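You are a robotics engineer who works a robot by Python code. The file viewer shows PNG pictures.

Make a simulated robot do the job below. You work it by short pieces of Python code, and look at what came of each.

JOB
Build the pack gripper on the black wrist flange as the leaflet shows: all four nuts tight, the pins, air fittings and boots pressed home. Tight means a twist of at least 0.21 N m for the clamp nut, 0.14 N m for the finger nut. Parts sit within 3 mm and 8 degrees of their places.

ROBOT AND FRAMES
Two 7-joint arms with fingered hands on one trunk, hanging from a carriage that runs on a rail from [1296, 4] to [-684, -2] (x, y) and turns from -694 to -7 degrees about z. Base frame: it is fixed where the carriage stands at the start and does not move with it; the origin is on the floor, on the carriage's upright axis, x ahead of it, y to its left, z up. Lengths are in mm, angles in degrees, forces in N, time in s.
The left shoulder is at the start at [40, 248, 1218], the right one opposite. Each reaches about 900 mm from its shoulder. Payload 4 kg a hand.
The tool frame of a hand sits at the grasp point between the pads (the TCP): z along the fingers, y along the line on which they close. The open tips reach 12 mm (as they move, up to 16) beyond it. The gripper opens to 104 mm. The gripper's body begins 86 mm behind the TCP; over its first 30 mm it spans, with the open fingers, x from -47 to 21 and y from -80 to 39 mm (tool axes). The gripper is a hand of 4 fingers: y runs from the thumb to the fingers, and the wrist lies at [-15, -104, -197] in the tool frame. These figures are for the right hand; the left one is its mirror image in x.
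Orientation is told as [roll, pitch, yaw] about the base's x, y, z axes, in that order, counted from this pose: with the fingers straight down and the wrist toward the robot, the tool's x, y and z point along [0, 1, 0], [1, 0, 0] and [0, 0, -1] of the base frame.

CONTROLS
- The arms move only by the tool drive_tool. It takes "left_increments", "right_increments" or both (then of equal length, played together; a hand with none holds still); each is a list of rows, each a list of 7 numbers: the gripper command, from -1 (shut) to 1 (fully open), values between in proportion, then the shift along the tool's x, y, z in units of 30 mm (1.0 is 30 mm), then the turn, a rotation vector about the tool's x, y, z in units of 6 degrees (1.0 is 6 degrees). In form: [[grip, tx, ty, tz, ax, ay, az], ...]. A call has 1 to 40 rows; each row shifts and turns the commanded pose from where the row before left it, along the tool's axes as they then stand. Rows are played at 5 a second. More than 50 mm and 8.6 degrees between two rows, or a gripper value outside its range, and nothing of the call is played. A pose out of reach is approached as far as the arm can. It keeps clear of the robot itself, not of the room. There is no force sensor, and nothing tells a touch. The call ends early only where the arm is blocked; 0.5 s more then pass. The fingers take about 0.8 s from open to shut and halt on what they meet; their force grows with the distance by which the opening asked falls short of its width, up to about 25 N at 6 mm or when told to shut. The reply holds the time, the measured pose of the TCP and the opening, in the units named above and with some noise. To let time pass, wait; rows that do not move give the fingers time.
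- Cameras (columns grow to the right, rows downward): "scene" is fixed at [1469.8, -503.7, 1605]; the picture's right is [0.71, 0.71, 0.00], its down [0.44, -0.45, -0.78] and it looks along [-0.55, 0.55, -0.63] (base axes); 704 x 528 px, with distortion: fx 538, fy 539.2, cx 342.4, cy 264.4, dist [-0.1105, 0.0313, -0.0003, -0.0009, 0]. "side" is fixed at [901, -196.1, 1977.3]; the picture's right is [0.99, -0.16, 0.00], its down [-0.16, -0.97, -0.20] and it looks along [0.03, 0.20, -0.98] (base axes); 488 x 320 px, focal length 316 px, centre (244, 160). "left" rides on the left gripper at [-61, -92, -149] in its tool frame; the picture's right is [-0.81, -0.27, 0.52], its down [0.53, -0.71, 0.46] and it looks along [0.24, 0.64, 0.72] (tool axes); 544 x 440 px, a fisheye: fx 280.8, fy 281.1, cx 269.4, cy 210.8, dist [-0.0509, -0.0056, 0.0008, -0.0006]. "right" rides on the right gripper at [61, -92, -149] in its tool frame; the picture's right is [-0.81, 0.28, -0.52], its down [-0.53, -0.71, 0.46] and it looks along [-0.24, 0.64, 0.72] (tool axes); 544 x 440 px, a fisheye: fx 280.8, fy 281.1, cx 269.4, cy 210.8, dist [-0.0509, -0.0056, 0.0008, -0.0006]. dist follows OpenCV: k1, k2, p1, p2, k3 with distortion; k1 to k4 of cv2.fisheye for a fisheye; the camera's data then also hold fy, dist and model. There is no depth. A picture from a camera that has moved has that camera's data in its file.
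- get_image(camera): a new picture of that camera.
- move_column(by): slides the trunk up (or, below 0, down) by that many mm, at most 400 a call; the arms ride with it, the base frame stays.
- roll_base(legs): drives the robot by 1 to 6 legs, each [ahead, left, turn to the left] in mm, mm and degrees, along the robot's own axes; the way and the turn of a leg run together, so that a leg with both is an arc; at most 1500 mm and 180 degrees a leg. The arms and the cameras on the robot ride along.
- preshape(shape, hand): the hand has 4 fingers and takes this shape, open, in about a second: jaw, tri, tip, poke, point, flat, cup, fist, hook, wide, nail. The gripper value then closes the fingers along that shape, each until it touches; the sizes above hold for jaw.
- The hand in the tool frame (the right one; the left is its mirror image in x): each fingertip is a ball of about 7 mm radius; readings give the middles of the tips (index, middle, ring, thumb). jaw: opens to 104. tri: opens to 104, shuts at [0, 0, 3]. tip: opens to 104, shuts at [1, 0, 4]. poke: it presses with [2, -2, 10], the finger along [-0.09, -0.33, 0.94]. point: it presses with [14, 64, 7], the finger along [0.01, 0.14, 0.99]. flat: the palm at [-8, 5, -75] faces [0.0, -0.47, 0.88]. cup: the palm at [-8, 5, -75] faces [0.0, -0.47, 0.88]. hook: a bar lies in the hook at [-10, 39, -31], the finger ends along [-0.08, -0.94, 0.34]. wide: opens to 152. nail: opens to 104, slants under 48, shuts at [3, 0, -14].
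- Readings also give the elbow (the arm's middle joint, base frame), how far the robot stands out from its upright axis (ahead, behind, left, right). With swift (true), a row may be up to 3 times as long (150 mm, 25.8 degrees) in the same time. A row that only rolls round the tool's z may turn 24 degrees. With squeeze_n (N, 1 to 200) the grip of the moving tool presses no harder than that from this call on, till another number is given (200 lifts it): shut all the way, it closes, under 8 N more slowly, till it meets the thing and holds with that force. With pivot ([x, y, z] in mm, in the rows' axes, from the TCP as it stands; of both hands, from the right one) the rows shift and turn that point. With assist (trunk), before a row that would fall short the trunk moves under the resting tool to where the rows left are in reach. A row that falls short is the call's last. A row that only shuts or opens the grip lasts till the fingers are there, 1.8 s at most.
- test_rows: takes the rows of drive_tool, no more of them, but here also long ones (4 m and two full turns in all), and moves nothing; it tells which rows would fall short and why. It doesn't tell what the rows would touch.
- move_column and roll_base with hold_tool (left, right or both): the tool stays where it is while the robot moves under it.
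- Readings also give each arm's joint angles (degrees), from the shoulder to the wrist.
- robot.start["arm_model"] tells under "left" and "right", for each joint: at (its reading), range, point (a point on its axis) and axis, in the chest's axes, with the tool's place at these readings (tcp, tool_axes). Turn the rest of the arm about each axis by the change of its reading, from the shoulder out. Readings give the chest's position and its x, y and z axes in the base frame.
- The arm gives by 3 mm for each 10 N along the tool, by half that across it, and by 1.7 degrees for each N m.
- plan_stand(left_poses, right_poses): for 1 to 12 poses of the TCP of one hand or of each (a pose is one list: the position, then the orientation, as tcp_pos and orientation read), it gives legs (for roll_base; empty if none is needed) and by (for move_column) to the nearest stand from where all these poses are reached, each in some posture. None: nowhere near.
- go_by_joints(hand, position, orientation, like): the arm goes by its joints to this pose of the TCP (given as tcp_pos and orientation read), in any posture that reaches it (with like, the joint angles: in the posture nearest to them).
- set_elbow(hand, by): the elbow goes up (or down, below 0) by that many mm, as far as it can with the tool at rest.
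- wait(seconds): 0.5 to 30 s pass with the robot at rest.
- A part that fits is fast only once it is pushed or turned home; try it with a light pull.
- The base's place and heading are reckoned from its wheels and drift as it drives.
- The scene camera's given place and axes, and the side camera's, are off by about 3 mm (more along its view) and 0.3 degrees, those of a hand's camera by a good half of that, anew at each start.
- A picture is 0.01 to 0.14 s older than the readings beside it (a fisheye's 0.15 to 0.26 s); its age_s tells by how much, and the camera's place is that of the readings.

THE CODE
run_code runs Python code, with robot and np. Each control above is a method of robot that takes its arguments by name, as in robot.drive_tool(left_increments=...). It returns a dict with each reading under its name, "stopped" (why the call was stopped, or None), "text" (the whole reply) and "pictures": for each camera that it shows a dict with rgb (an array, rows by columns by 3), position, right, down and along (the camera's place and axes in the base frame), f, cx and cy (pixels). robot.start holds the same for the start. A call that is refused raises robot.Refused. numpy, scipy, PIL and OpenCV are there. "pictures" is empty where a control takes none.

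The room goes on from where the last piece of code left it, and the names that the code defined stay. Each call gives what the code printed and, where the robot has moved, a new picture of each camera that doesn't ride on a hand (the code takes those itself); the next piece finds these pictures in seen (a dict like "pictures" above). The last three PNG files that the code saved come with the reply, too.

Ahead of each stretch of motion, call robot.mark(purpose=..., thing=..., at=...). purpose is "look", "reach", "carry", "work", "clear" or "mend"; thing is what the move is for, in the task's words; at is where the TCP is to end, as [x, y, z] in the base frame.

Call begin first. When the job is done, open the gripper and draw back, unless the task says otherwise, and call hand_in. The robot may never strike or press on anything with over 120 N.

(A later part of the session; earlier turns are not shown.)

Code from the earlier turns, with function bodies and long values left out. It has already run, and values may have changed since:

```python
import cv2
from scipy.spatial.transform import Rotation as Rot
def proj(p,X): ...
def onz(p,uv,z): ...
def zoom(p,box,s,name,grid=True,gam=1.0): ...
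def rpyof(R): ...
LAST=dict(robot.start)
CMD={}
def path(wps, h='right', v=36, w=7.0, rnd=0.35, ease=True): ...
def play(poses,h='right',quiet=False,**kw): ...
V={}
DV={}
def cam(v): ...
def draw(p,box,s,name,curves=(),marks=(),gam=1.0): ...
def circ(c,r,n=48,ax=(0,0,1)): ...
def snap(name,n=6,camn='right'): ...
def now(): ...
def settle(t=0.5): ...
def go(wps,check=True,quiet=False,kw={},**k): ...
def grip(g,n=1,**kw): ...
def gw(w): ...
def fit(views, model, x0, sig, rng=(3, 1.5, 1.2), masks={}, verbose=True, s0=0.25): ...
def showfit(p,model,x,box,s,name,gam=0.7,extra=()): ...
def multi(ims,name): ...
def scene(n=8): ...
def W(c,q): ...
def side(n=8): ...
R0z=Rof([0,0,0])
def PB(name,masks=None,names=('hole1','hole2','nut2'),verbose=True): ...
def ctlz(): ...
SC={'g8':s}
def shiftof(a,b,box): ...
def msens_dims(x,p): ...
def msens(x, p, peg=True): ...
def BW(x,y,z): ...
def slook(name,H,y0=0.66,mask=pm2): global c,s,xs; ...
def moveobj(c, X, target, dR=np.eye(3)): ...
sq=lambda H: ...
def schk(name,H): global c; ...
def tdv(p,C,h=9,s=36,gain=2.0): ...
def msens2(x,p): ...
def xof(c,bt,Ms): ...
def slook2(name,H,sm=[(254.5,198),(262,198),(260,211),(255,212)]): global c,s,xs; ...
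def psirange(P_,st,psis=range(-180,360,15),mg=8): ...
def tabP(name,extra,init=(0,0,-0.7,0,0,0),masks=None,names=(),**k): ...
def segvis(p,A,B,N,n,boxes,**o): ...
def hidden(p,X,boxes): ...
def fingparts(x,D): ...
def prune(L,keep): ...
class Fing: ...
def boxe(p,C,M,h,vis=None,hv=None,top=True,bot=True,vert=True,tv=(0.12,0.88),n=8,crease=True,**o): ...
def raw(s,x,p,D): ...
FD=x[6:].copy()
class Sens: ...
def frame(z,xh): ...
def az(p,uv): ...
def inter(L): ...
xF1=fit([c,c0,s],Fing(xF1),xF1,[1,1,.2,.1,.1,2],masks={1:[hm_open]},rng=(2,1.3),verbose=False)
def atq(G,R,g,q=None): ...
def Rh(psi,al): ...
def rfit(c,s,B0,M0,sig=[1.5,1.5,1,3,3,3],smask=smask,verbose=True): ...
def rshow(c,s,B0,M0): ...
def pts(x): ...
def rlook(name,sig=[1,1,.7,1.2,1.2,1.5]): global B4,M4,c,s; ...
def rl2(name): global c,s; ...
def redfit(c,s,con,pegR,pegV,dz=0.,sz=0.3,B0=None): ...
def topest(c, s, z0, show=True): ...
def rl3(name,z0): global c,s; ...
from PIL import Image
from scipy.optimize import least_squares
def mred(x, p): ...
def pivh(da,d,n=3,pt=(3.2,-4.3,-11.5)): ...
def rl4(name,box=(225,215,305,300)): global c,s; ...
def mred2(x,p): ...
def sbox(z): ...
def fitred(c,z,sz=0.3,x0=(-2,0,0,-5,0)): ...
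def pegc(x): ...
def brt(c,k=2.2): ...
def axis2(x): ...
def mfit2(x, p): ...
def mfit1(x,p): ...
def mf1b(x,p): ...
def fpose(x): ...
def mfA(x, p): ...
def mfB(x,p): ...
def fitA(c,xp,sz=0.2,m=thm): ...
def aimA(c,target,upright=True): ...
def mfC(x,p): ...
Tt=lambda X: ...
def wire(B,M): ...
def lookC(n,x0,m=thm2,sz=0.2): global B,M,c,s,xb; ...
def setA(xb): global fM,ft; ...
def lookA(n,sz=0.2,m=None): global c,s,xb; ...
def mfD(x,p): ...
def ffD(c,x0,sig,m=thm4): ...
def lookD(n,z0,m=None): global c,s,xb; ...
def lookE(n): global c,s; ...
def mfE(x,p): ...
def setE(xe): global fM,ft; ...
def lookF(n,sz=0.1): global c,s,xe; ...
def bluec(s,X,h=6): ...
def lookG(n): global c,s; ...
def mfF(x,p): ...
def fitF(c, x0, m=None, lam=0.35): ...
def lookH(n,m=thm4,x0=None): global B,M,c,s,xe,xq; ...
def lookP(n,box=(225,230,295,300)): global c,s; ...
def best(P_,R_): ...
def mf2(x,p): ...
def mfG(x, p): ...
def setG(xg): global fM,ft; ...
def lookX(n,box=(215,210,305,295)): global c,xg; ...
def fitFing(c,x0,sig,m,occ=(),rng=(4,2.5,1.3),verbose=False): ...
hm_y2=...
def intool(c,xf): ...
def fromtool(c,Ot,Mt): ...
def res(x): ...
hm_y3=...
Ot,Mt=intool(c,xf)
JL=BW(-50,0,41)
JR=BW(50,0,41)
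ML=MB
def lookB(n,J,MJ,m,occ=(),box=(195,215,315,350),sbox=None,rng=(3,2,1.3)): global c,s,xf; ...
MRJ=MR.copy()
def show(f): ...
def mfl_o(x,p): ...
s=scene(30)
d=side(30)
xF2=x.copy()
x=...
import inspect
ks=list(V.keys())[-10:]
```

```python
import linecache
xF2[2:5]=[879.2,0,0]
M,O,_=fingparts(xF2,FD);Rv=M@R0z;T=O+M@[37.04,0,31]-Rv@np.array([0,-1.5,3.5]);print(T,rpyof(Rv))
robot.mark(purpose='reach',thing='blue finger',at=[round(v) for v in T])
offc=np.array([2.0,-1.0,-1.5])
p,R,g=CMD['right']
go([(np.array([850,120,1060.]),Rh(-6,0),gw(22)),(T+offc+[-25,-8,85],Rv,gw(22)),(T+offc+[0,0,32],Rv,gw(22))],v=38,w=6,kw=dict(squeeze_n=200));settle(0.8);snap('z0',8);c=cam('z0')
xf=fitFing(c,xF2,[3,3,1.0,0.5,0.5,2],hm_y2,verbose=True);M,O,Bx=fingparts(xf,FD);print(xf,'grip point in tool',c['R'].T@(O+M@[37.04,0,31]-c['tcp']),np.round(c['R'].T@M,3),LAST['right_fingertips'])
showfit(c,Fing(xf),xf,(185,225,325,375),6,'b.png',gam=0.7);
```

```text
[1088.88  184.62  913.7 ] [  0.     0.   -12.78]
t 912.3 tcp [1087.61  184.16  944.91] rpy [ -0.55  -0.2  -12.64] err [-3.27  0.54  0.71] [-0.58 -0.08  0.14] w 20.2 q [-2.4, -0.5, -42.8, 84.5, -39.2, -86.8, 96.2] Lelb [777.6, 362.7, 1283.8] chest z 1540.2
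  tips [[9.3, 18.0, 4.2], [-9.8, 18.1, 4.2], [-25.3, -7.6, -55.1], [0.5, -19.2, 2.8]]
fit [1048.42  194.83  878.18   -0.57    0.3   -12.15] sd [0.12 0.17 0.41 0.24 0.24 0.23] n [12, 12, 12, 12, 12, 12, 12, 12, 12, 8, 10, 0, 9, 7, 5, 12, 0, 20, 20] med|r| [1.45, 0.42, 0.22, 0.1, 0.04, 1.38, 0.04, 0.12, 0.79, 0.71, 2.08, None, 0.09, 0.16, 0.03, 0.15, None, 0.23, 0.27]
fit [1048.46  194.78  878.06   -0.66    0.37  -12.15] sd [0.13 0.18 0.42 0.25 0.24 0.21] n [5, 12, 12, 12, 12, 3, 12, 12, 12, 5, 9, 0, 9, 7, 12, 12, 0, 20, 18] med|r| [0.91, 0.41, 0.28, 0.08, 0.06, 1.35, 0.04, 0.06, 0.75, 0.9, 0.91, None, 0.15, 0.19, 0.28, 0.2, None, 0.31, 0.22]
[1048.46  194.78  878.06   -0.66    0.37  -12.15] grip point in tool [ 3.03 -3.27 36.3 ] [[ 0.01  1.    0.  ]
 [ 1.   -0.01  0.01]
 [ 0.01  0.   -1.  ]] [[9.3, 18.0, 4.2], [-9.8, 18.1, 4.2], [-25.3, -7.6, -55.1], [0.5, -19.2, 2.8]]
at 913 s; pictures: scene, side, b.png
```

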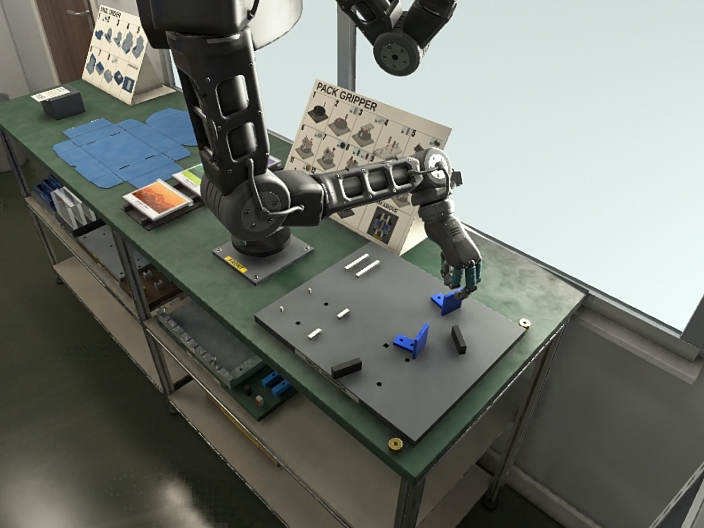

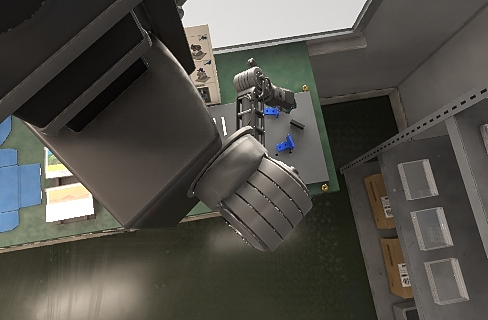

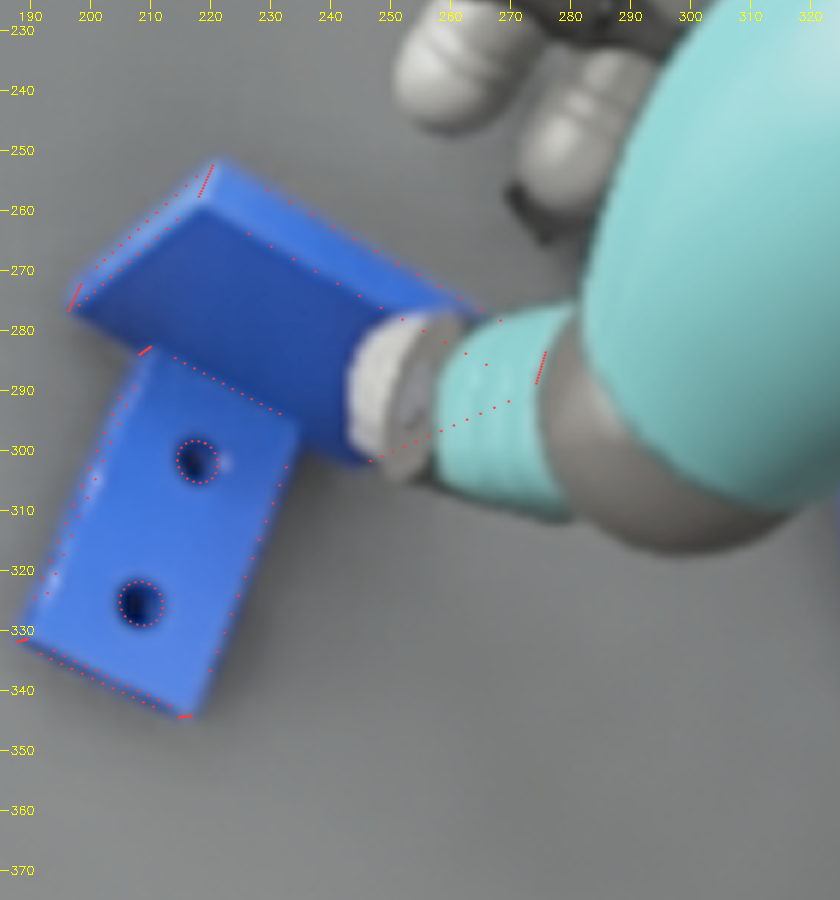

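```python
p,R,g=CMD['right'];pt=p+R@np.array([2.5,-0.7,33.5])
go([(p+R@np.array([2.0,-0.6,12]),R,gw(20)),(pt,R,gw(18))],v=10,quiet=True);settle(0.5)
snap('z1',8);c=cam('z1')
xf=fitFing(c,xf,[2,2,1.0,0.5,0.5,2],hm_y2);M,O,Bx=fingparts(xf,FD);print(xf,'grip point in tool',c['R'].T@(O+M@[37.04,0,31]-c['tcp']),LAST['right_fingertips'])
gp=c['R'].T@(O+M@[37.04,0,31]-c['tcp'])
if abs(gp[0])<3 and abs(gp[1]+2.5)<2:
    grip(-1,1,squeeze_n=14);print(LAST['right_fingertips'],LAST['clock']);settle(0.6);print(LAST['right_fingertips'],LAST['right_grip_width'])
    snap('z2',8);c=cam('z2')
    xf=fitFing(c,xf,[2,2,1.0,1,1,2],hm_y3);Ot,Mt=intool(c,xf);print(xf,Ot,np.round(Mt,3))
showfit(c,Fing(xf),xf,(195,215,325,355),6,'b.png',gam=0.7);
```

```text
[1049.44  195.08  879.51   -0.65    0.21  -12.69] grip point in tool [ 0.75 -3.02  2.61] [[8.8, 16.2, 3.6], [-8.3, 16.7, 3.9], [-25.3, -7.6, -55.1], [0.2, -17.0, 3.3]]
[[8.6, 5.5, 4.3], [-7.7, 8.4, 3.6], [-24.5, -6.9, -61.1], [-0.3, -9.4, 3.3]] 916.5
[[9.2, 5.9, 5.9], [-7.7, 8.4, 3.6], [-25.0, -5.9, -64.3], [-0.3, -9.4, 3.3]] 0.0
[1049.83  192.07  879.04   -0.85   -0.24   -7.27] [ -2.03 -39.29  33.68] [[ 0.09  1.    0.01]
 [ 1.   -0.09 -0.  ]
 [-0.    0.01 -1.  ]]
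at 917 s; pictures: scene, side, b.png
```

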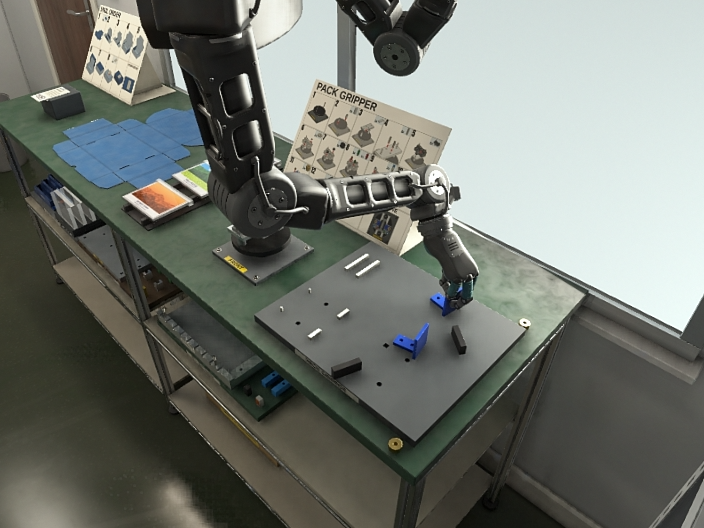

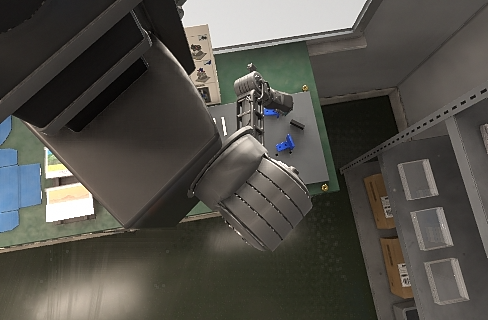

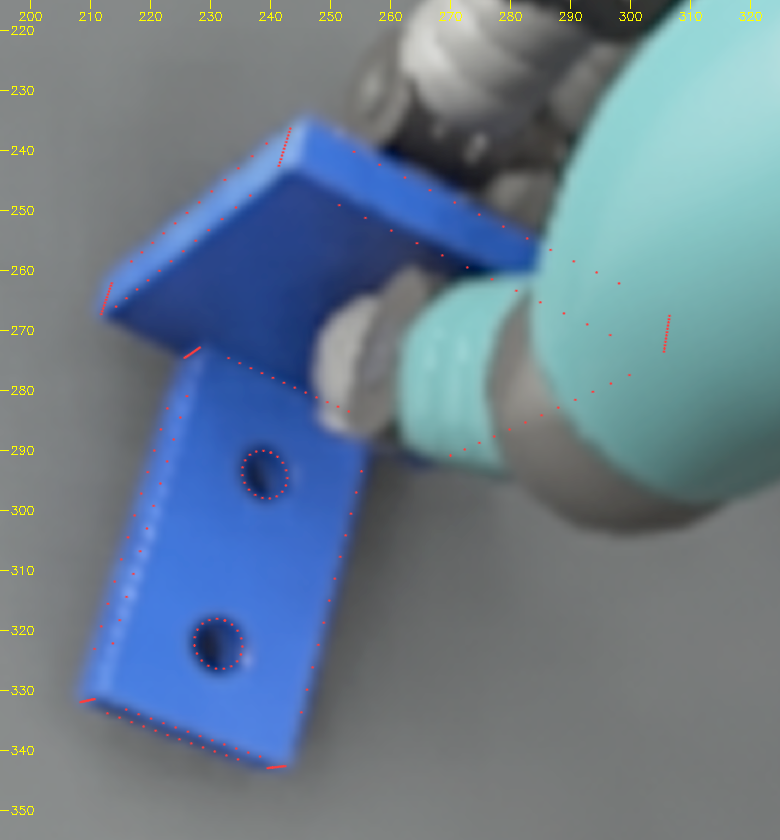

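```python
robot.mark(purpose='carry',thing='blue finger',at=[648,55,1024])
p,R,g=CMD['right']
play([(p+[0,0,z],R,g) for z in (3,8,15,22)],quiet=True);settle(0.5);snap('z3',8);c=cam('z3')
xf=fitFing(c,fromtool(c,Ot,Mt),[2,2,2,3,3,3],hm_y3,rng=(2.5,2,1.3));Ot2,Mt2=intool(c,xf);print(Ot,Ot2,np.degrees(Rot.from_matrix(Mt2@Mt.T).as_rotvec()),LAST['right_fingertips'],LAST['clock'])
import time;time.sleep(1.5)
snap('z4',8);c=cam('z4')
xf=fitFing(c,fromtool(c,Ot2,Mt2),[2,2,2,3,3,3],hm_y3,rng=(2.5,2,1.3));Ot3,Mt3=intool(c,xf);print(Ot3,np.degrees(Rot.from_matrix(Mt3@Mt2.T).as_rotvec()))
multi([showfit(cam('z3'),Fing(xf),xf,(195,215,325,355),5,'b.png',gam=0.7),showfit(c,Fing(xf),xf,(195,215,325,355),5,'b.png',gam=0.7)],'b.png');
```

```text
[ -2.03 -39.29  33.68] [ -2.17 -38.62  35.48] [-2.03 -0.39 -0.2 ] [[9.2, 5.9, 5.9], [-7.7, 8.4, 3.6], [-24.6, -3.9, -65.7], [-0.3, -9.4, 3.3]] 918.8
[ -2.2  -38.55  35.49] [-0.45 -0.3   0.21]
at 919 s; pictures: scene, side, b.png
```

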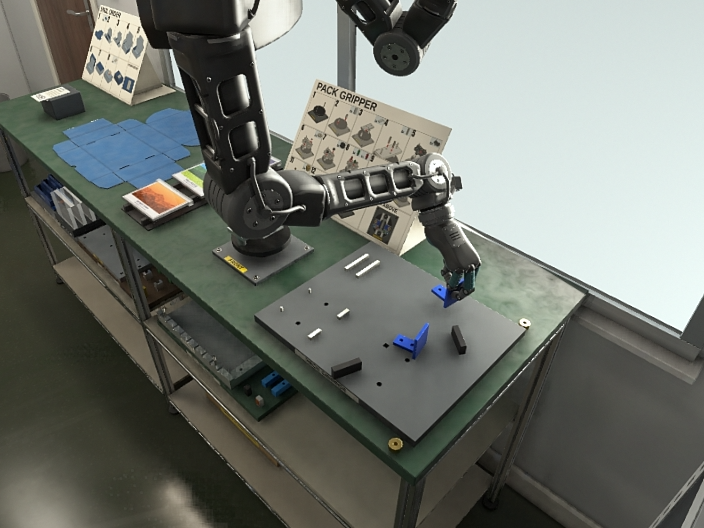

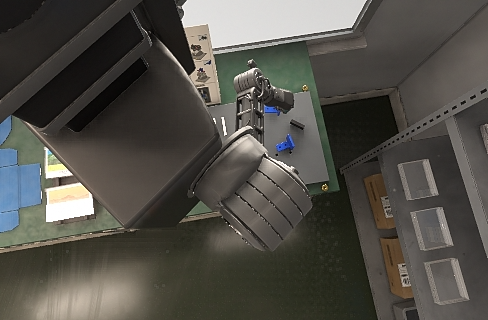

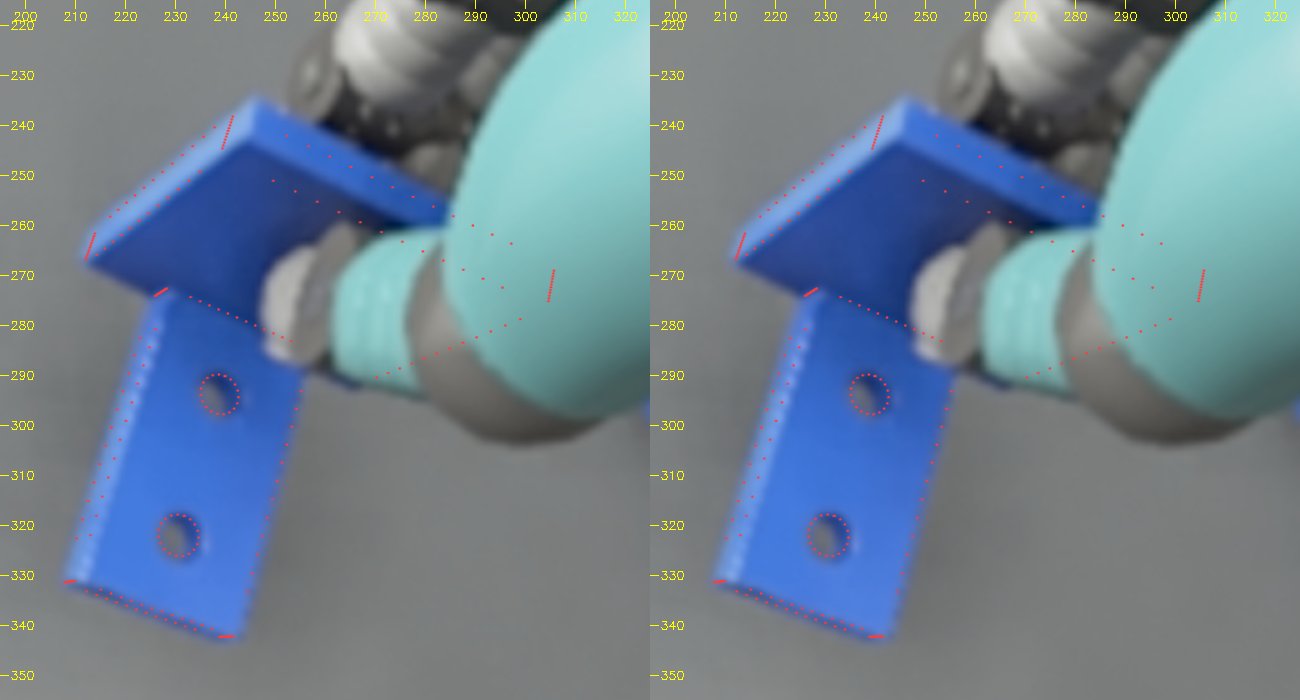

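```python
p,R,g=CMD['right']
Rt=ML@Mt.T;T=JL+[0,0,23.6+8]-Rt@Ot+np.array([2.0,1.0,-1.0]);print(T,rpyof(Rt))
go([(np.array([1040,170,962.]),R,g),(np.array([900,120,1000.]),R,g),(np.array([790,85,1072.]),Rt,g),(T+[35,5,16],Rt,g),(T,Rt,g)],v=24,w=3);settle(0.9)
snap('z5',8);c=cam('z5');s=scene(30)
u=proj(s,JL+[20,0,40])[0].astype(int)
multi([zoom(c,(185,215,335,365),5,'b.png',gam=0.7),zoom(s,(u[0]-25,u[1]-25,u[0]+25,u[1]+25),15,'b.png',gam=0.7)],'b.png');
```

```text
[ 652.2    54.44 1055.67] [ 0.47  0.04 -4.68]
t 924.0 tcp [ 649.75   54.11 1056.75] rpy [ 0.05 -0.37 -4.7 ] err [-2.45 -0.33  1.08] [-0.46 -0.38 -0.02] w 0.0 q [-36.7, -5.1, -85.5, 87.2, -68.2, -110.8, 121.4] Lelb [778.5, 365.1, 1287.4] chest z 1540.9
  tips [[9.2, 5.9, 5.9], [-8.4, 7.1, 4.1], [-24.6, -3.9, -65.7], [0.8, -9.4, 3.7]]
at 925 s; pictures: scene, side, b.png
```

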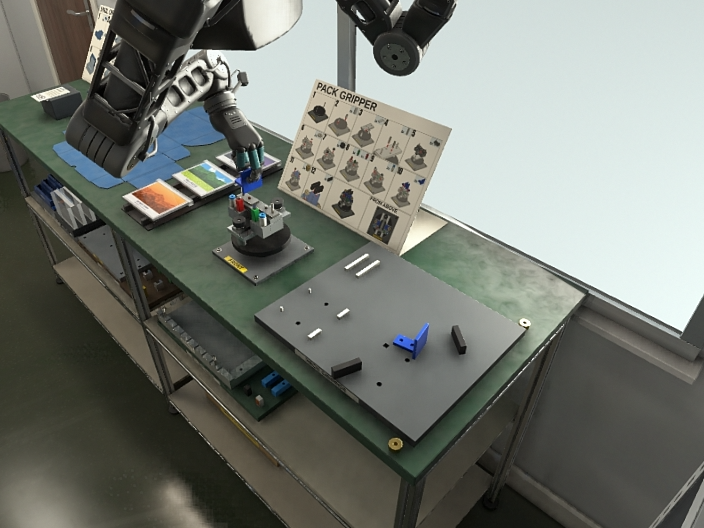

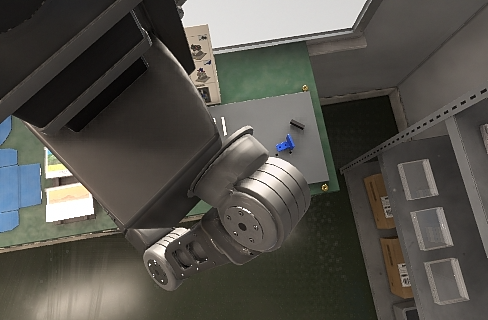

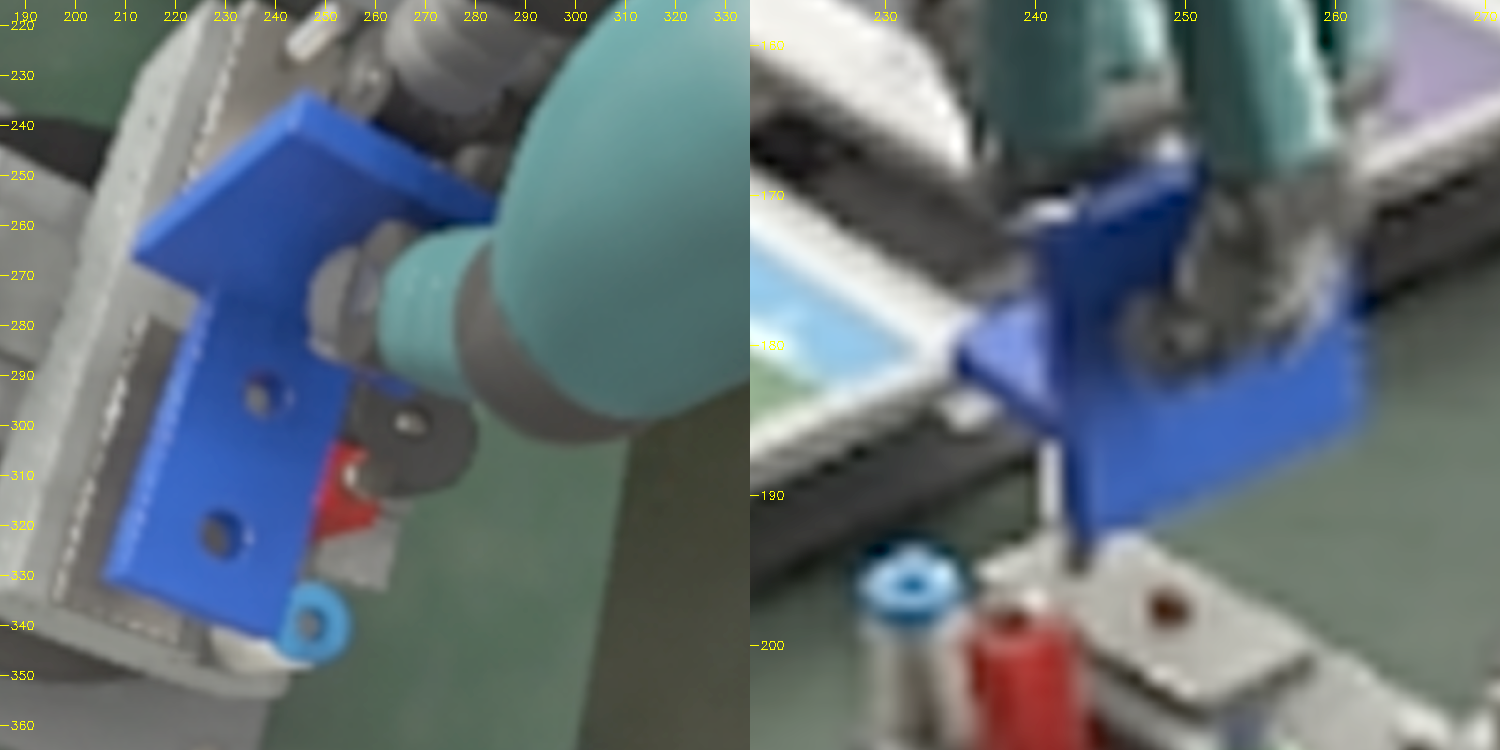

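```python
hm_z=[(246,268),(250,262),(262,258),(283,262),(285,250),(250,232),(250,215),(290,165),(340,135),(544,170),(544,440),(440,440),(300,310),(262,296),(246,288)]
fm=[(203,331),(222,274),(209,267),(245,230),(290,255),(275,298),(257,296),(243,346)]
c=PB('z5',masks=[hm_z,fm],names=());print(DV['z5'])
SC['z5']=s
x0=fromtool(c,Ot,Mt)
showfit(c,Fing(x0),x0,(195,220,300,350),8,'b.png',gam=0.7,extra=[(circ(JL+[0,0,23.6],2.5,16),(0,255,255))]);print(x0,JL)
```

```text
z5 dv [ 0.91 -0.99 -1.7   0.    0.01 -0.01] sd [0.18 0.23 0.3 ] edges 163 0.12 pts {} tcp [ 651.15   53.01 1055.51] rpy [-0.04 -0.27 -4.77]
[ 0.91 -0.99 -1.7   0.    0.01 -0.01]
[ 611.99   54.22 1021.65   -0.41   -0.31    0.58] [610.87  54.91 991.41]
at 925 s; pictures: b.png
```

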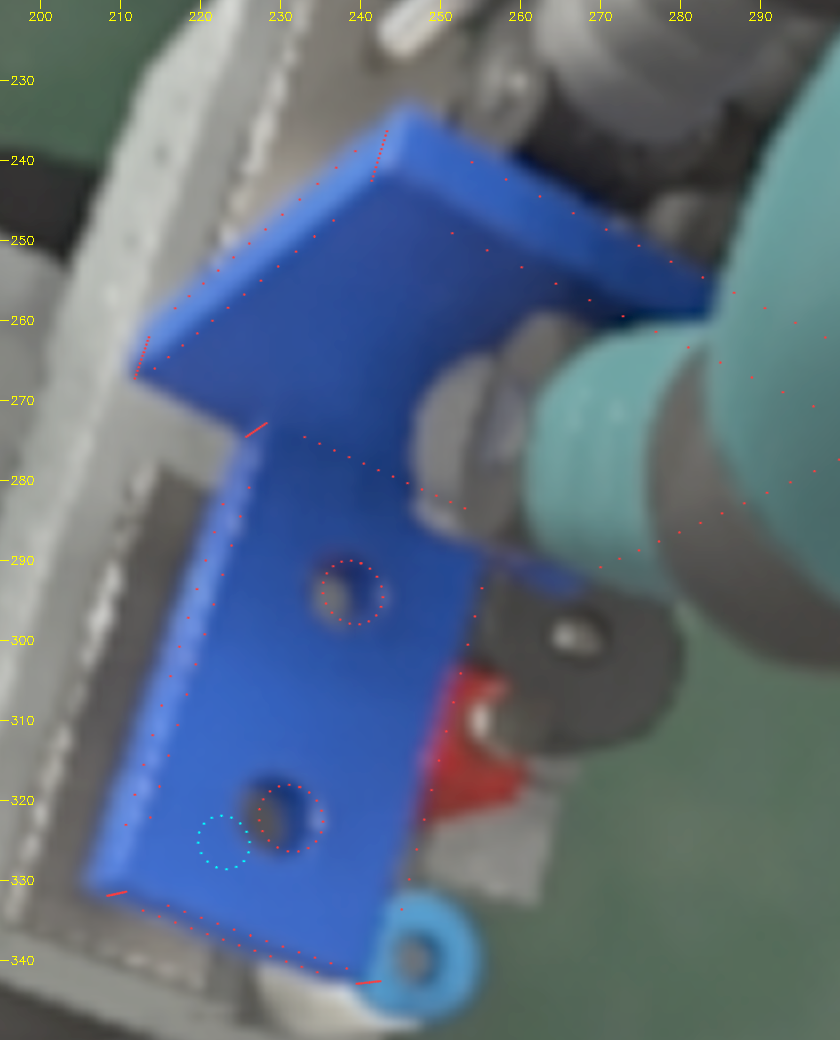

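```python
def ptsfit(cs,x0,D,sig=(3,3,3,3,3,3)):
    def res(x):
        M,O,_=fingparts(x,D);return np.concatenate([(proj(c_,O+M@np.array(X,float))[0]-uv)/0.5 for c_,X,uv in cs]+[(x-x0)/np.array(sig)])
    r=least_squares(res,x0);return r.x,r.fun[:-6]*0.5
def corners(D):
    a,xb,fw,ft,bt_,bw,bh,r1,r2,hp=D
    return dict(t3=(xb,bw,bh),t4=(xb+bt_,bw,bh),b3=(xb,bw,0),b1=(xb,-bw,0),h1=(0,0,ft),h2=(hp,0,ft),a=(-a,-fw,ft),b=(-a,fw,0))
obs={'z5':dict(t4=(246,232.7),t3=(244.2,240.8),b3=(211,266.7),b1=(266,294.7),h2=(238.2,293.8),h1=(229.5,321.3),b=(205.3,331),a=(241,342.3)),
     'z0':dict(t4=(221.5,251.5),t3=(218.7,259.3),b3=(196.5,277),b1=(245,303),h2=(217.8,301.8),h1=(208.3,325.5),b=(188.3,331.5),a=(217.2,344.3))}
cz={k:cam(k) for k in obs};cz['z5']=c
def res(v):
    D=FD.copy() if hasattr(FD,'copy') else list(FD);D=np.array(D,float);D[[0,1,2,4,5,6]]=v[12:];D[9]=22;C=corners(D);r=[]
    for j,k in enumerate(obs):
        M,O,_=fingparts(v[6*j:6*j+6],D);r+=[(proj(cz[k],O+M@np.array(C[n],float))[0]-uv)/0.4 for n,uv in obs[k].items()]
    return np.concatenate(r+[(v[9:11])/0.4,(v[8:9]-878.5)/1.5,(v[12:]-np.array(FD)[[0,1,2,4,5,6]])/[0.5,0.5,0.3,0.3,0.5,2]])
r=least_squares(res,np.r_[x0,1048.5,194.8,878.5,0,0,-12.2,np.array(FD)[[0,1,2,4,5,6]]]);print(np.round(r.x,2),np.round(r.fun*0.4,1))
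xz=r.x[:6]
FDn=np.array(FD,float);FDn[[0,1,2,4,5,6]]=r.x[12:];FDn[9]=22
u=proj(s,JL+[20,0,45])[0].astype(int)
multi([showfit(c,Fing(xz,FDn),xz,(195,220,300,350),6,'b.png',gam=0.7,extra=[(circ(JL+[0,0,23.6],2.5,16),(0,255,255))]),showfit(s,Fing(xz,FDn),xz,(u[0]-22,u[1]-22,u[0]+22,u[1]+22),17,'b.png',gam=0.7,extra=[(circ(JL+[0,0,23.6],2.5,16),(0,255,255)),(circ(JL+[0,0,10],2.5,16),(0,255,255))])],'b.png');
```

```text
[ 611.2    56.31 1023.48    1.32    1.35   -2.01 1048.57  194.63  878.12   -0.11   -0.26  -12.51   11.14   34.06   11.96    6.1    23.82   49.08] [ 0.5 -0.2 -0.6  0.   0.1 -0.  -0.5 -0.2  0.3 -0.   0.2  0.5  0.4 -0.5 -0.4  0.4  0.2  0.2 -0.3 -0.4 -0.2 -0.1 -0.6  0.3  0.7 -0.   0.5  0.  -0.4  0.1  0.1 -0.1 -0.1 -0.3 -0.1 -0.1  0.1  0.  -0.2
  0.4 -0. ]
at 925 s; pictures: b.png
```

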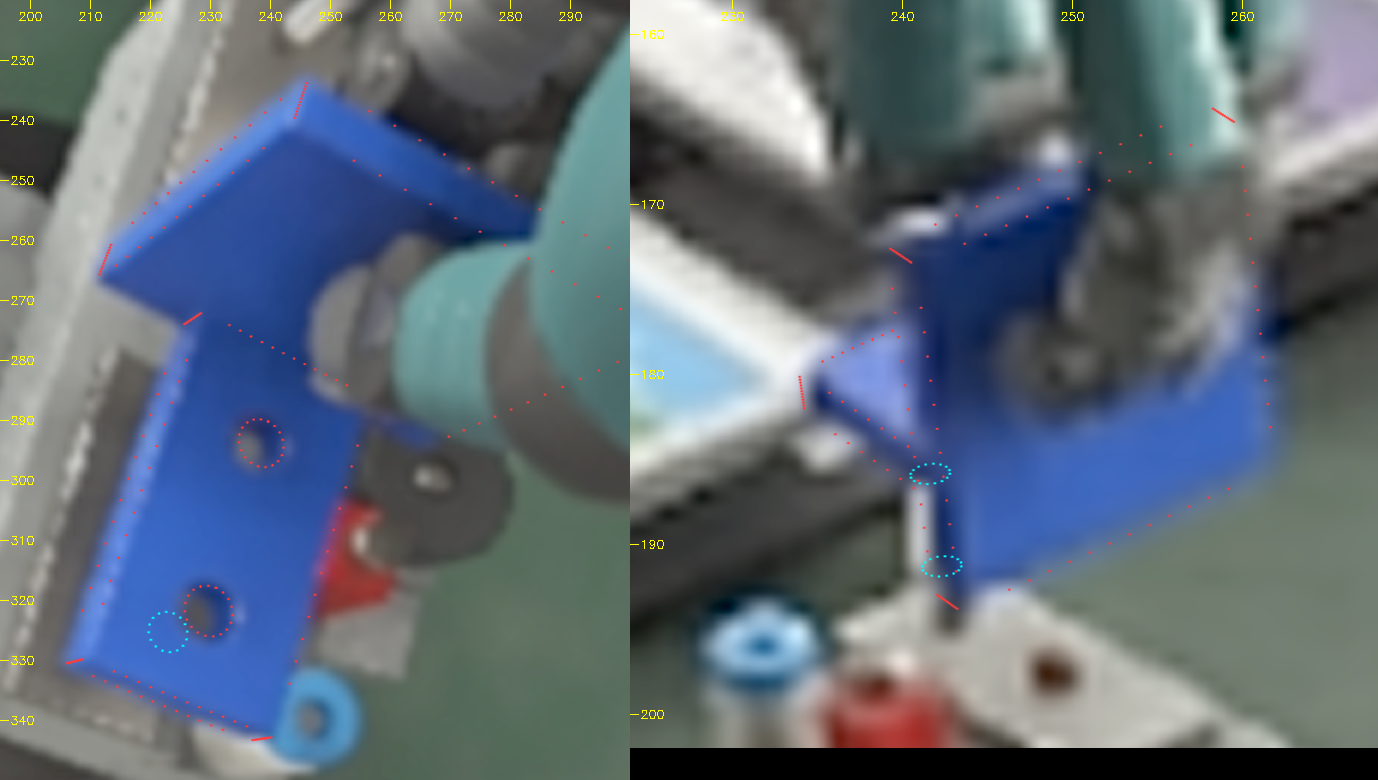

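```python
FD0=np.array(FD,float);FD=FDn.copy();FD[5]=23.6
xf=fit([c],Fing(xz),xz,[1,1,0.15,1,1,1],rng=(1.5,1.3),masks={0:[hm_z]});print(xf-xz)
Ot,Mt=intool(c,xf);print(Ot,np.degrees(Rot.from_matrix(Mt@R0z).as_rotvec()))
M,O,_=fingparts(xf,FD)
def corr(c,O,M,tgt,Mtg):
    dR=Mtg@M.T;pn,Rn=moveobj(c,O,tgt,dR);p,R,g=CMD['right'];return p+(pn-c['tcp']),dR@R,g
P1=corr(c,O,M,JL+[0,0,23.6+2.5],ML);print(P1[0]-CMD['right'][0],rpyof(P1[1]))
go([P1],v=3,w=1.5,quiet=True);settle(0.8)
def lookB(n,J,MJ,m,box=(195,220,300,350),rng=(2,1.3),sig=(1.5,1.5,0.2,1,1,1.5),occ=()):
    global c,s,xf,M,O
    snap(n,8);c0=cam(n);x0=fromtool(c0,Ot,Mt);M_,O_,B_=fingparts(x0,FD)
    hulls=[[tuple(u) for u in cv2.convexHull(proj(c0,np.array([C+Mm@((np.array(h)+1.5)*[i,j,k]) for i in(1,-1) for j in(1,-1) for k in(1,-1)])).astype(np.float32))[:,0]] for C,Mm,h in B_]
    c=PB(n,masks=[m]+hulls+list(occ),names=(),verbose=True);s=scene(30);SC[n]=s
    x0=fromtool(c,Ot,Mt);xf=fit([c],Fing(x0),x0,sig,rng=rng,masks={0:[m]},verbose=False)
    M,O,_=fingparts(xf,FD);print('in hand change',xf-x0);print('hole',O-J,'inner hole',O+M@[22,0,0]-(J+MJ@[22,0,0]),'rot',np.degrees(Rot.from_matrix(M@MJ.T).as_rotvec()),'read-ctl',now()[0]-ctlz(),LAST['right_fingertips'])
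    u=proj(s,O+M@[20,0,15])[0].astype(int);ex=[(circ(J+[0,0,23.6],2.5,16),(0,255,255)),(circ(J+MJ@[22,0,7.5],2.5,16),(0,255,255))]
    multi([showfit(c,Fing(xf),xf,box,6,'b.png',gam=0.7,extra=ex),showfit(s,Fing(xf),xf,(u[0]-22,u[1]-22,u[0]+22,u[1]+22),17,'b.png',gam=0.7,extra=ex)],'b.png')
lookB('z6',JL,ML,hm_z)
```

```text
fit [ 611.16   56.27 1023.53    1.86    1.49   -1.19] sd [0.08 0.1  0.14 0.17 0.31 0.21] n [12, 12, 12, 1, 1, 12, 10, 12, 12, 9, 12, 0, 7, 7, 12, 12, 0, 20, 13] med|r| [0.74, 0.25, 0.16, 0.02, 0.37, 0.11, 0.35, 0.34, 0.23, 0.2, 0.29, None, 0.25, 0.04, 0.28, 0.28, None, 0.51, 0.23]
[-0.03 -0.04  0.04  0.54  0.14  0.82]
[ -0.05 -40.27  31.79] [ 1.86  1.83 -3.57]
[-1.11  0.88 -4.88] [-1.12 -1.63 -2.81]
z6 dv [ 1.56 -1.9  -1.09  0.02 -0.01 -0.09] sd [0.2  0.23 0.3 ] edges 168 0.16 pts {} tcp [ 650.51   54.3  1053.47] rpy [-0.75 -1.13 -3.68]
in hand change [-0.   -0.02  0.02 -0.55 -0.09 -0.11]
hole [ 0.05  1.45 29.51] inner hole [ 0.05  1.11 29.25] rot [ 0.39  0.67 -0.88] read-ctl [0.24 1.72 0.02] [[9.2, 5.9, 5.9], [-8.4, 7.1, 4.1], [-24.6, -3.9, -65.7], [0.8, -9.4, 3.7]]
at 927 s; pictures: scene, side, b.png
```

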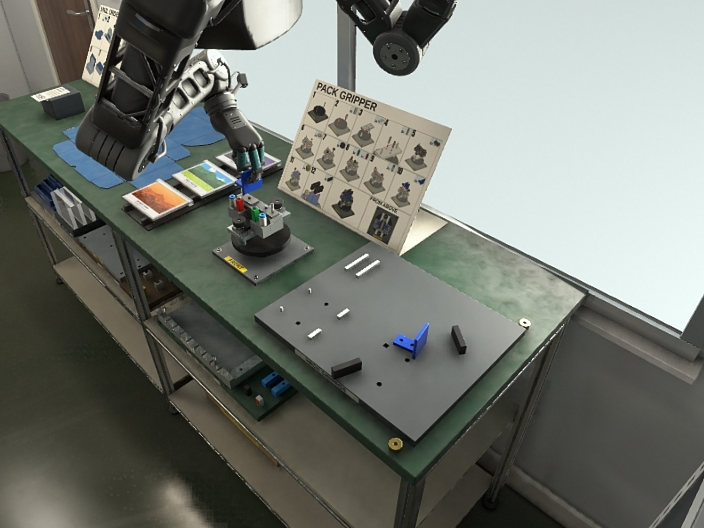

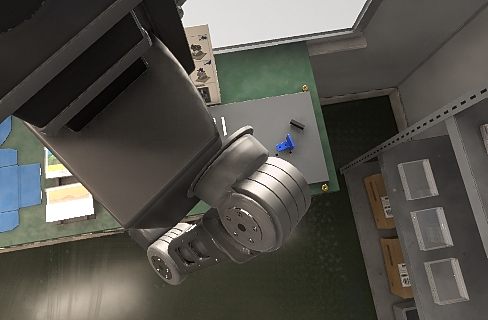

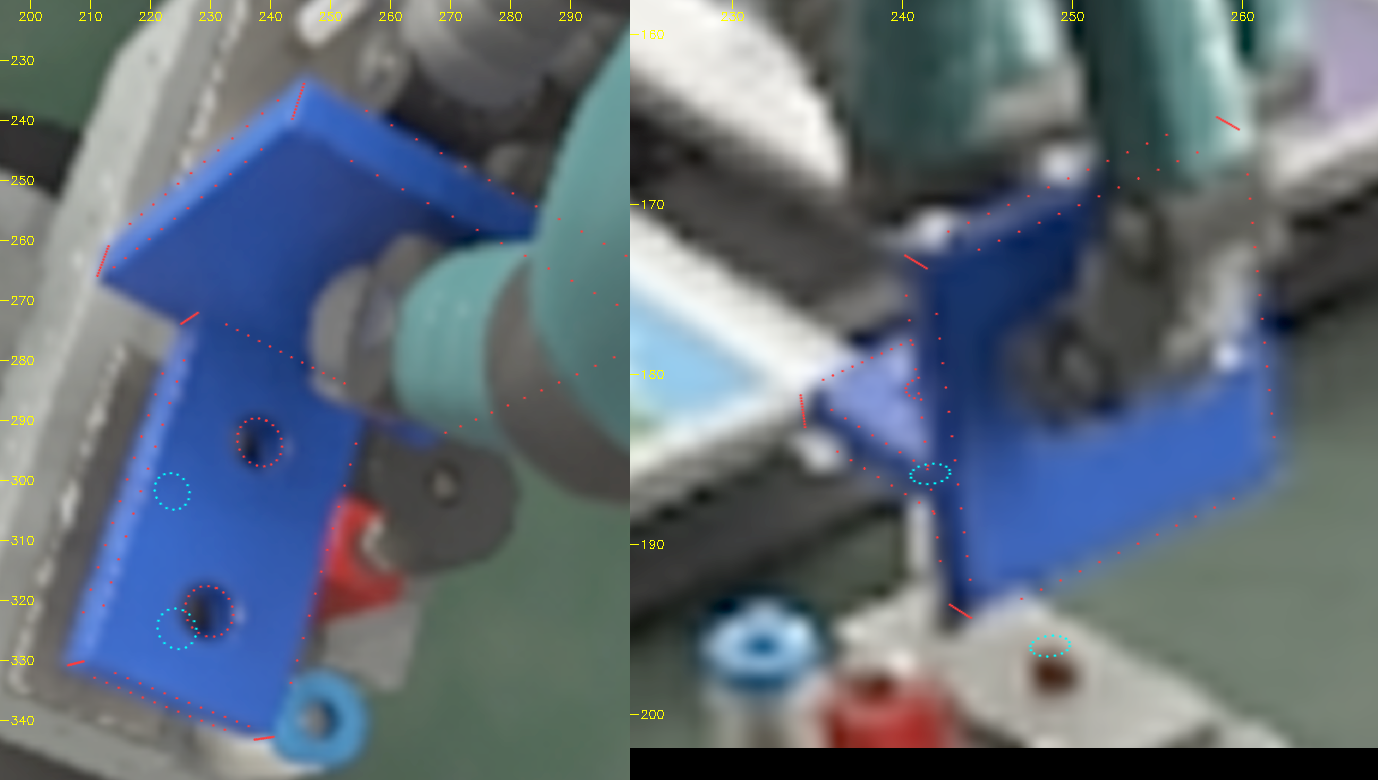

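```python
p,R,g=CMD['right']
P1=corr(c,O,M,JL+[0,0,23.6+2.8],ML);print(P1[0]-p)
go([P1],v=2,w=1.5,quiet=True);settle(0.9)
lookB('z7',JL,ML,hm_z)
```

```text
[-0.4  -0.62 -2.64]
z7 dv [ 1.86 -0.91 -1.3   0.01  0.05 -0.04] sd [0.18 0.23 0.28] edges 159 0.13 pts {} tcp [ 650.15   52.75 1050.14] rpy [-1.17 -1.8  -2.98]
in hand change [0.14 0.56 0.03 1.58 0.33 1.03]
hole [ 0.17 -0.26 25.73] inner hole [ 0.16  0.1  25.58] rot [2.06 0.43 0.94] read-ctl [ 0.43 -0.09 -0.14] [[10.5, 7.6, 4.2], [-8.5, 8.1, 4.1], [-24.6, -3.9, -65.7], [1.3, -7.4, 3.0]]
at 928 s; pictures: scene, side, b.png
```

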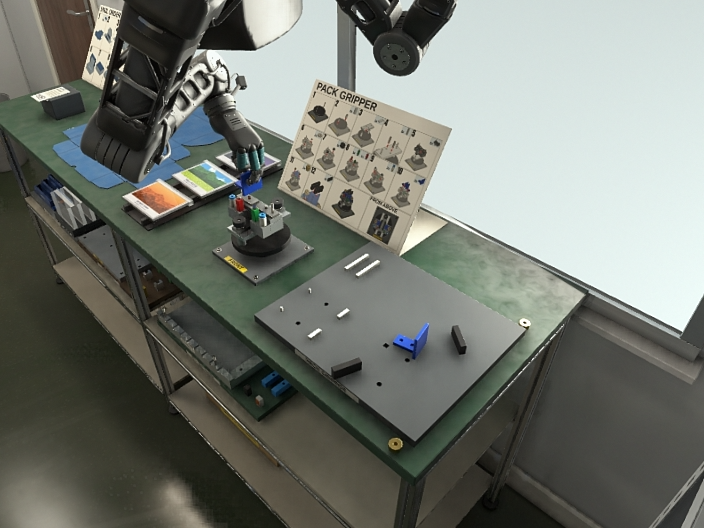

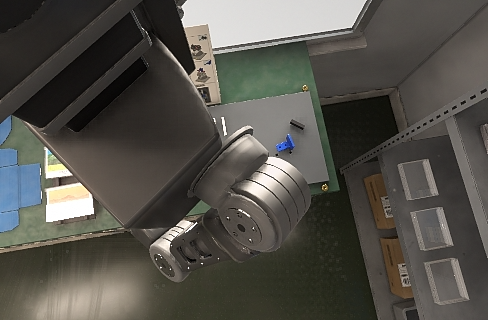

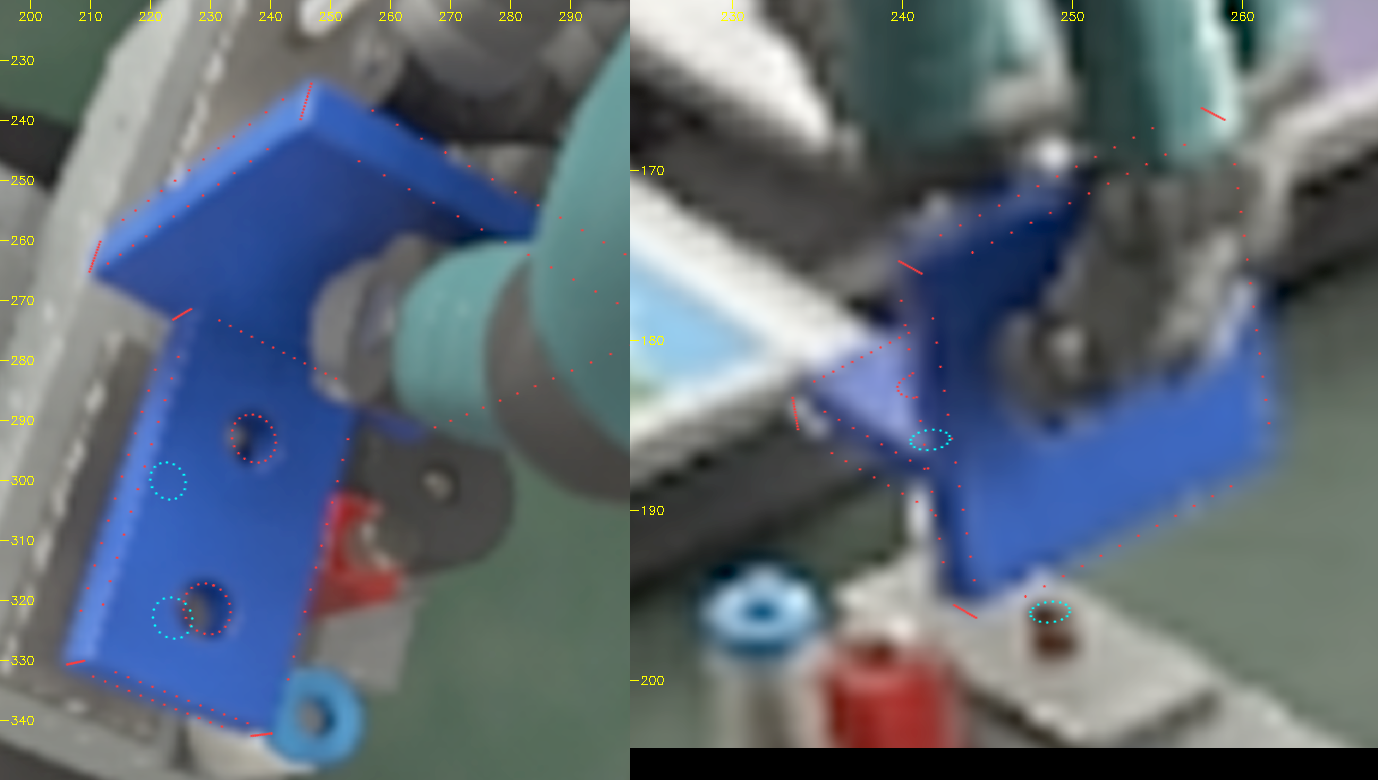

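```python
def smask(c,s):
    pts=[W(c,np.array(q,float)) for q in [(-9,7,3),(9,7,3),(-9,29,-8),(9,29,-8),(-9,45,-31),(9,45,-31)]]
    U=np.concatenate([proj(s,np.array([q+9.5*(np.cos(a)*np.array(s['right'])+np.sin(a)*np.array(s['down'])) for a in np.arange(0,6.28,0.5)])) for q in pts])
    return [tuple(u) for u in cv2.convexHull(U.astype(np.float32))[:,0]]
def fit2(n,x0,m,sig=(2,2,2,2,2,2)):
    c_=cam(n);s_=SC[n];x=np.array(x0)
    for r_ in ((2,1.5),(1.5,1.2)):
        x=fit([c_,s_],Fing(x),x,sig,rng=r_,masks={0:[m],1:[smask(c_,s_)]},verbose=False)
    return x
for n in ('z5','z6','z7'):
    c_=cam(n);x=fit2(n,fromtool(c_,Ot,Mt),hm_z);print(n,x-np.r_[JL,0,0,0.66],intool(c_,x)[0])
xf=x;u=proj(s,JL+[20,0,40])[0].astype(int)
multi([showfit(c,Fing(xf),xf,(195,220,300,350),6,'b.png',gam=0.7),showfit(s,Fing(xf),xf,(u[0]-22,u[1]-22,u[0]+22,u[1]+22),17,'b.png',gam=0.7)],'b.png')
multi([zoom(cam(n),(195,220,300,350),4.5,'a.png',gam=0.7) for n in ('z5','z6','z7')],'a.png');
```

```text
z5 [ 0.15  1.59 32.62  1.69  1.12 -1.9 ] [  0.16 -40.43  31.29]
z6 [-0.01  1.63 29.8   0.26  0.18 -1.09] [  0.11 -40.33  31.47]
z7 [-0.24  0.27 26.88  2.96  0.59  0.64] [  1.   -40.57  30.58]
at 928 s; pictures: b.png, a.png
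```

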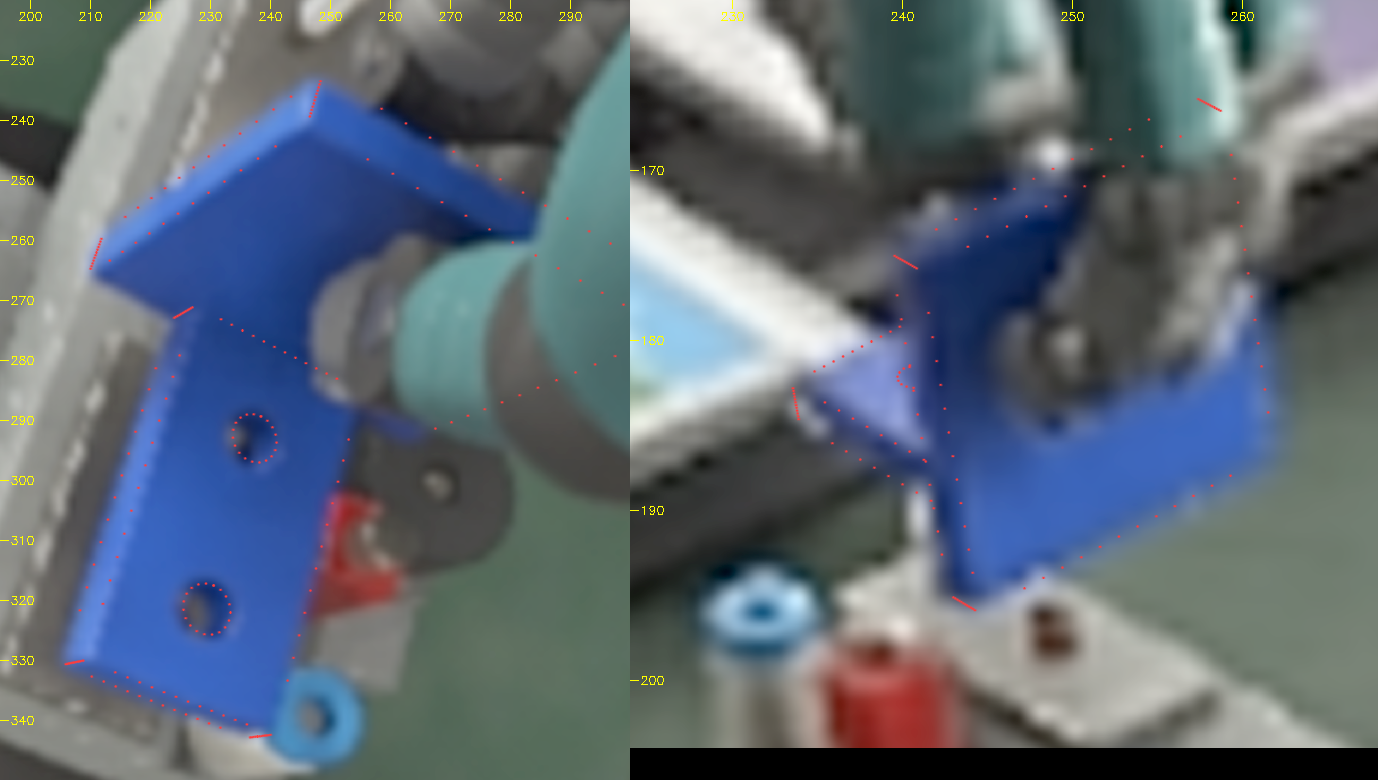

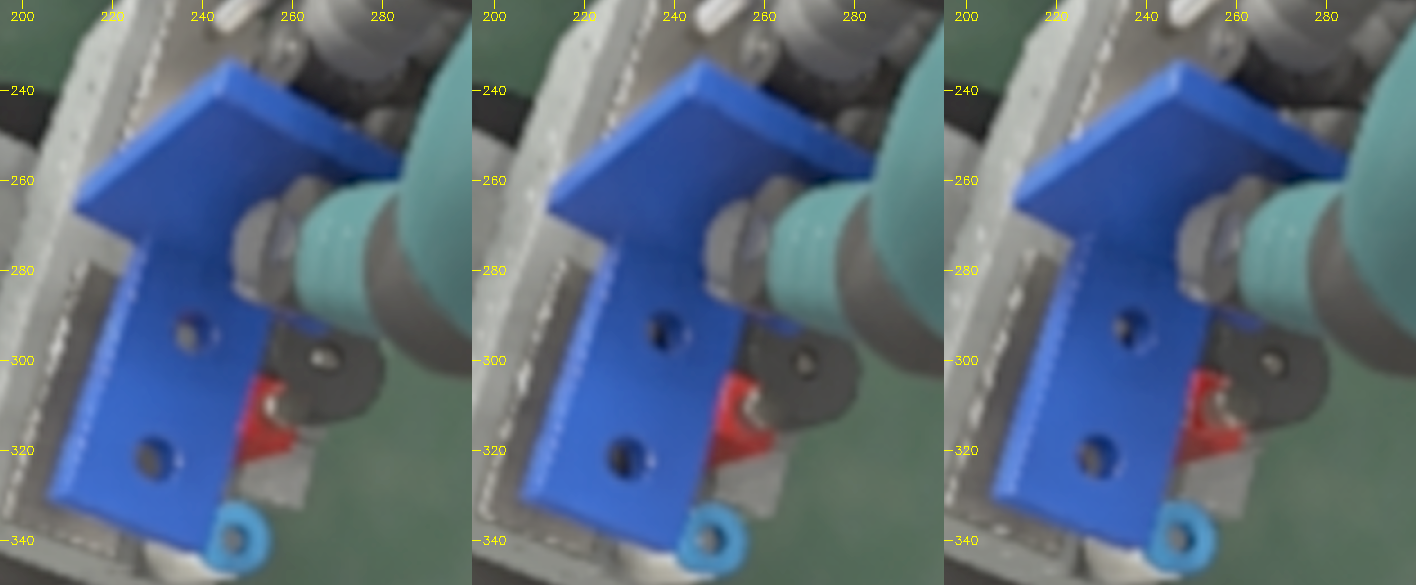

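```python
def studc(J,MJ): return [(circ(J+[0,0,23.6],2.5,16),(0,255,255)),(circ(J,2.5,16),(255,0,255)),(circ(J+MJ@[22,0,7.5],2.5,16),(0,255,255))]
ims=[]
for n in ('z5','x12','x8','v25'):
    c_=cam(n)
    J,MJ=(JR,MRJ) if n in('z5',) else (JL,ML)
    u=proj(c_,J+[0,0,12])[0].astype(int)
    ims.append(draw(c_,(u[0]-20,u[1]-20,u[0]+20,u[1]+20),9,'a.png',studc(J,MJ),gam=0.7))
multi(ims,'a.png')
u=proj(s,JR+[0,0,12])[0].astype(int);draw(s,(u[0]-15,u[1]-15,u[0]+15,u[1]+15),20,'b.png',studc(JR,MRJ),gam=0.8);
```

```text
at 928 s; pictures: a.png, b.png
```

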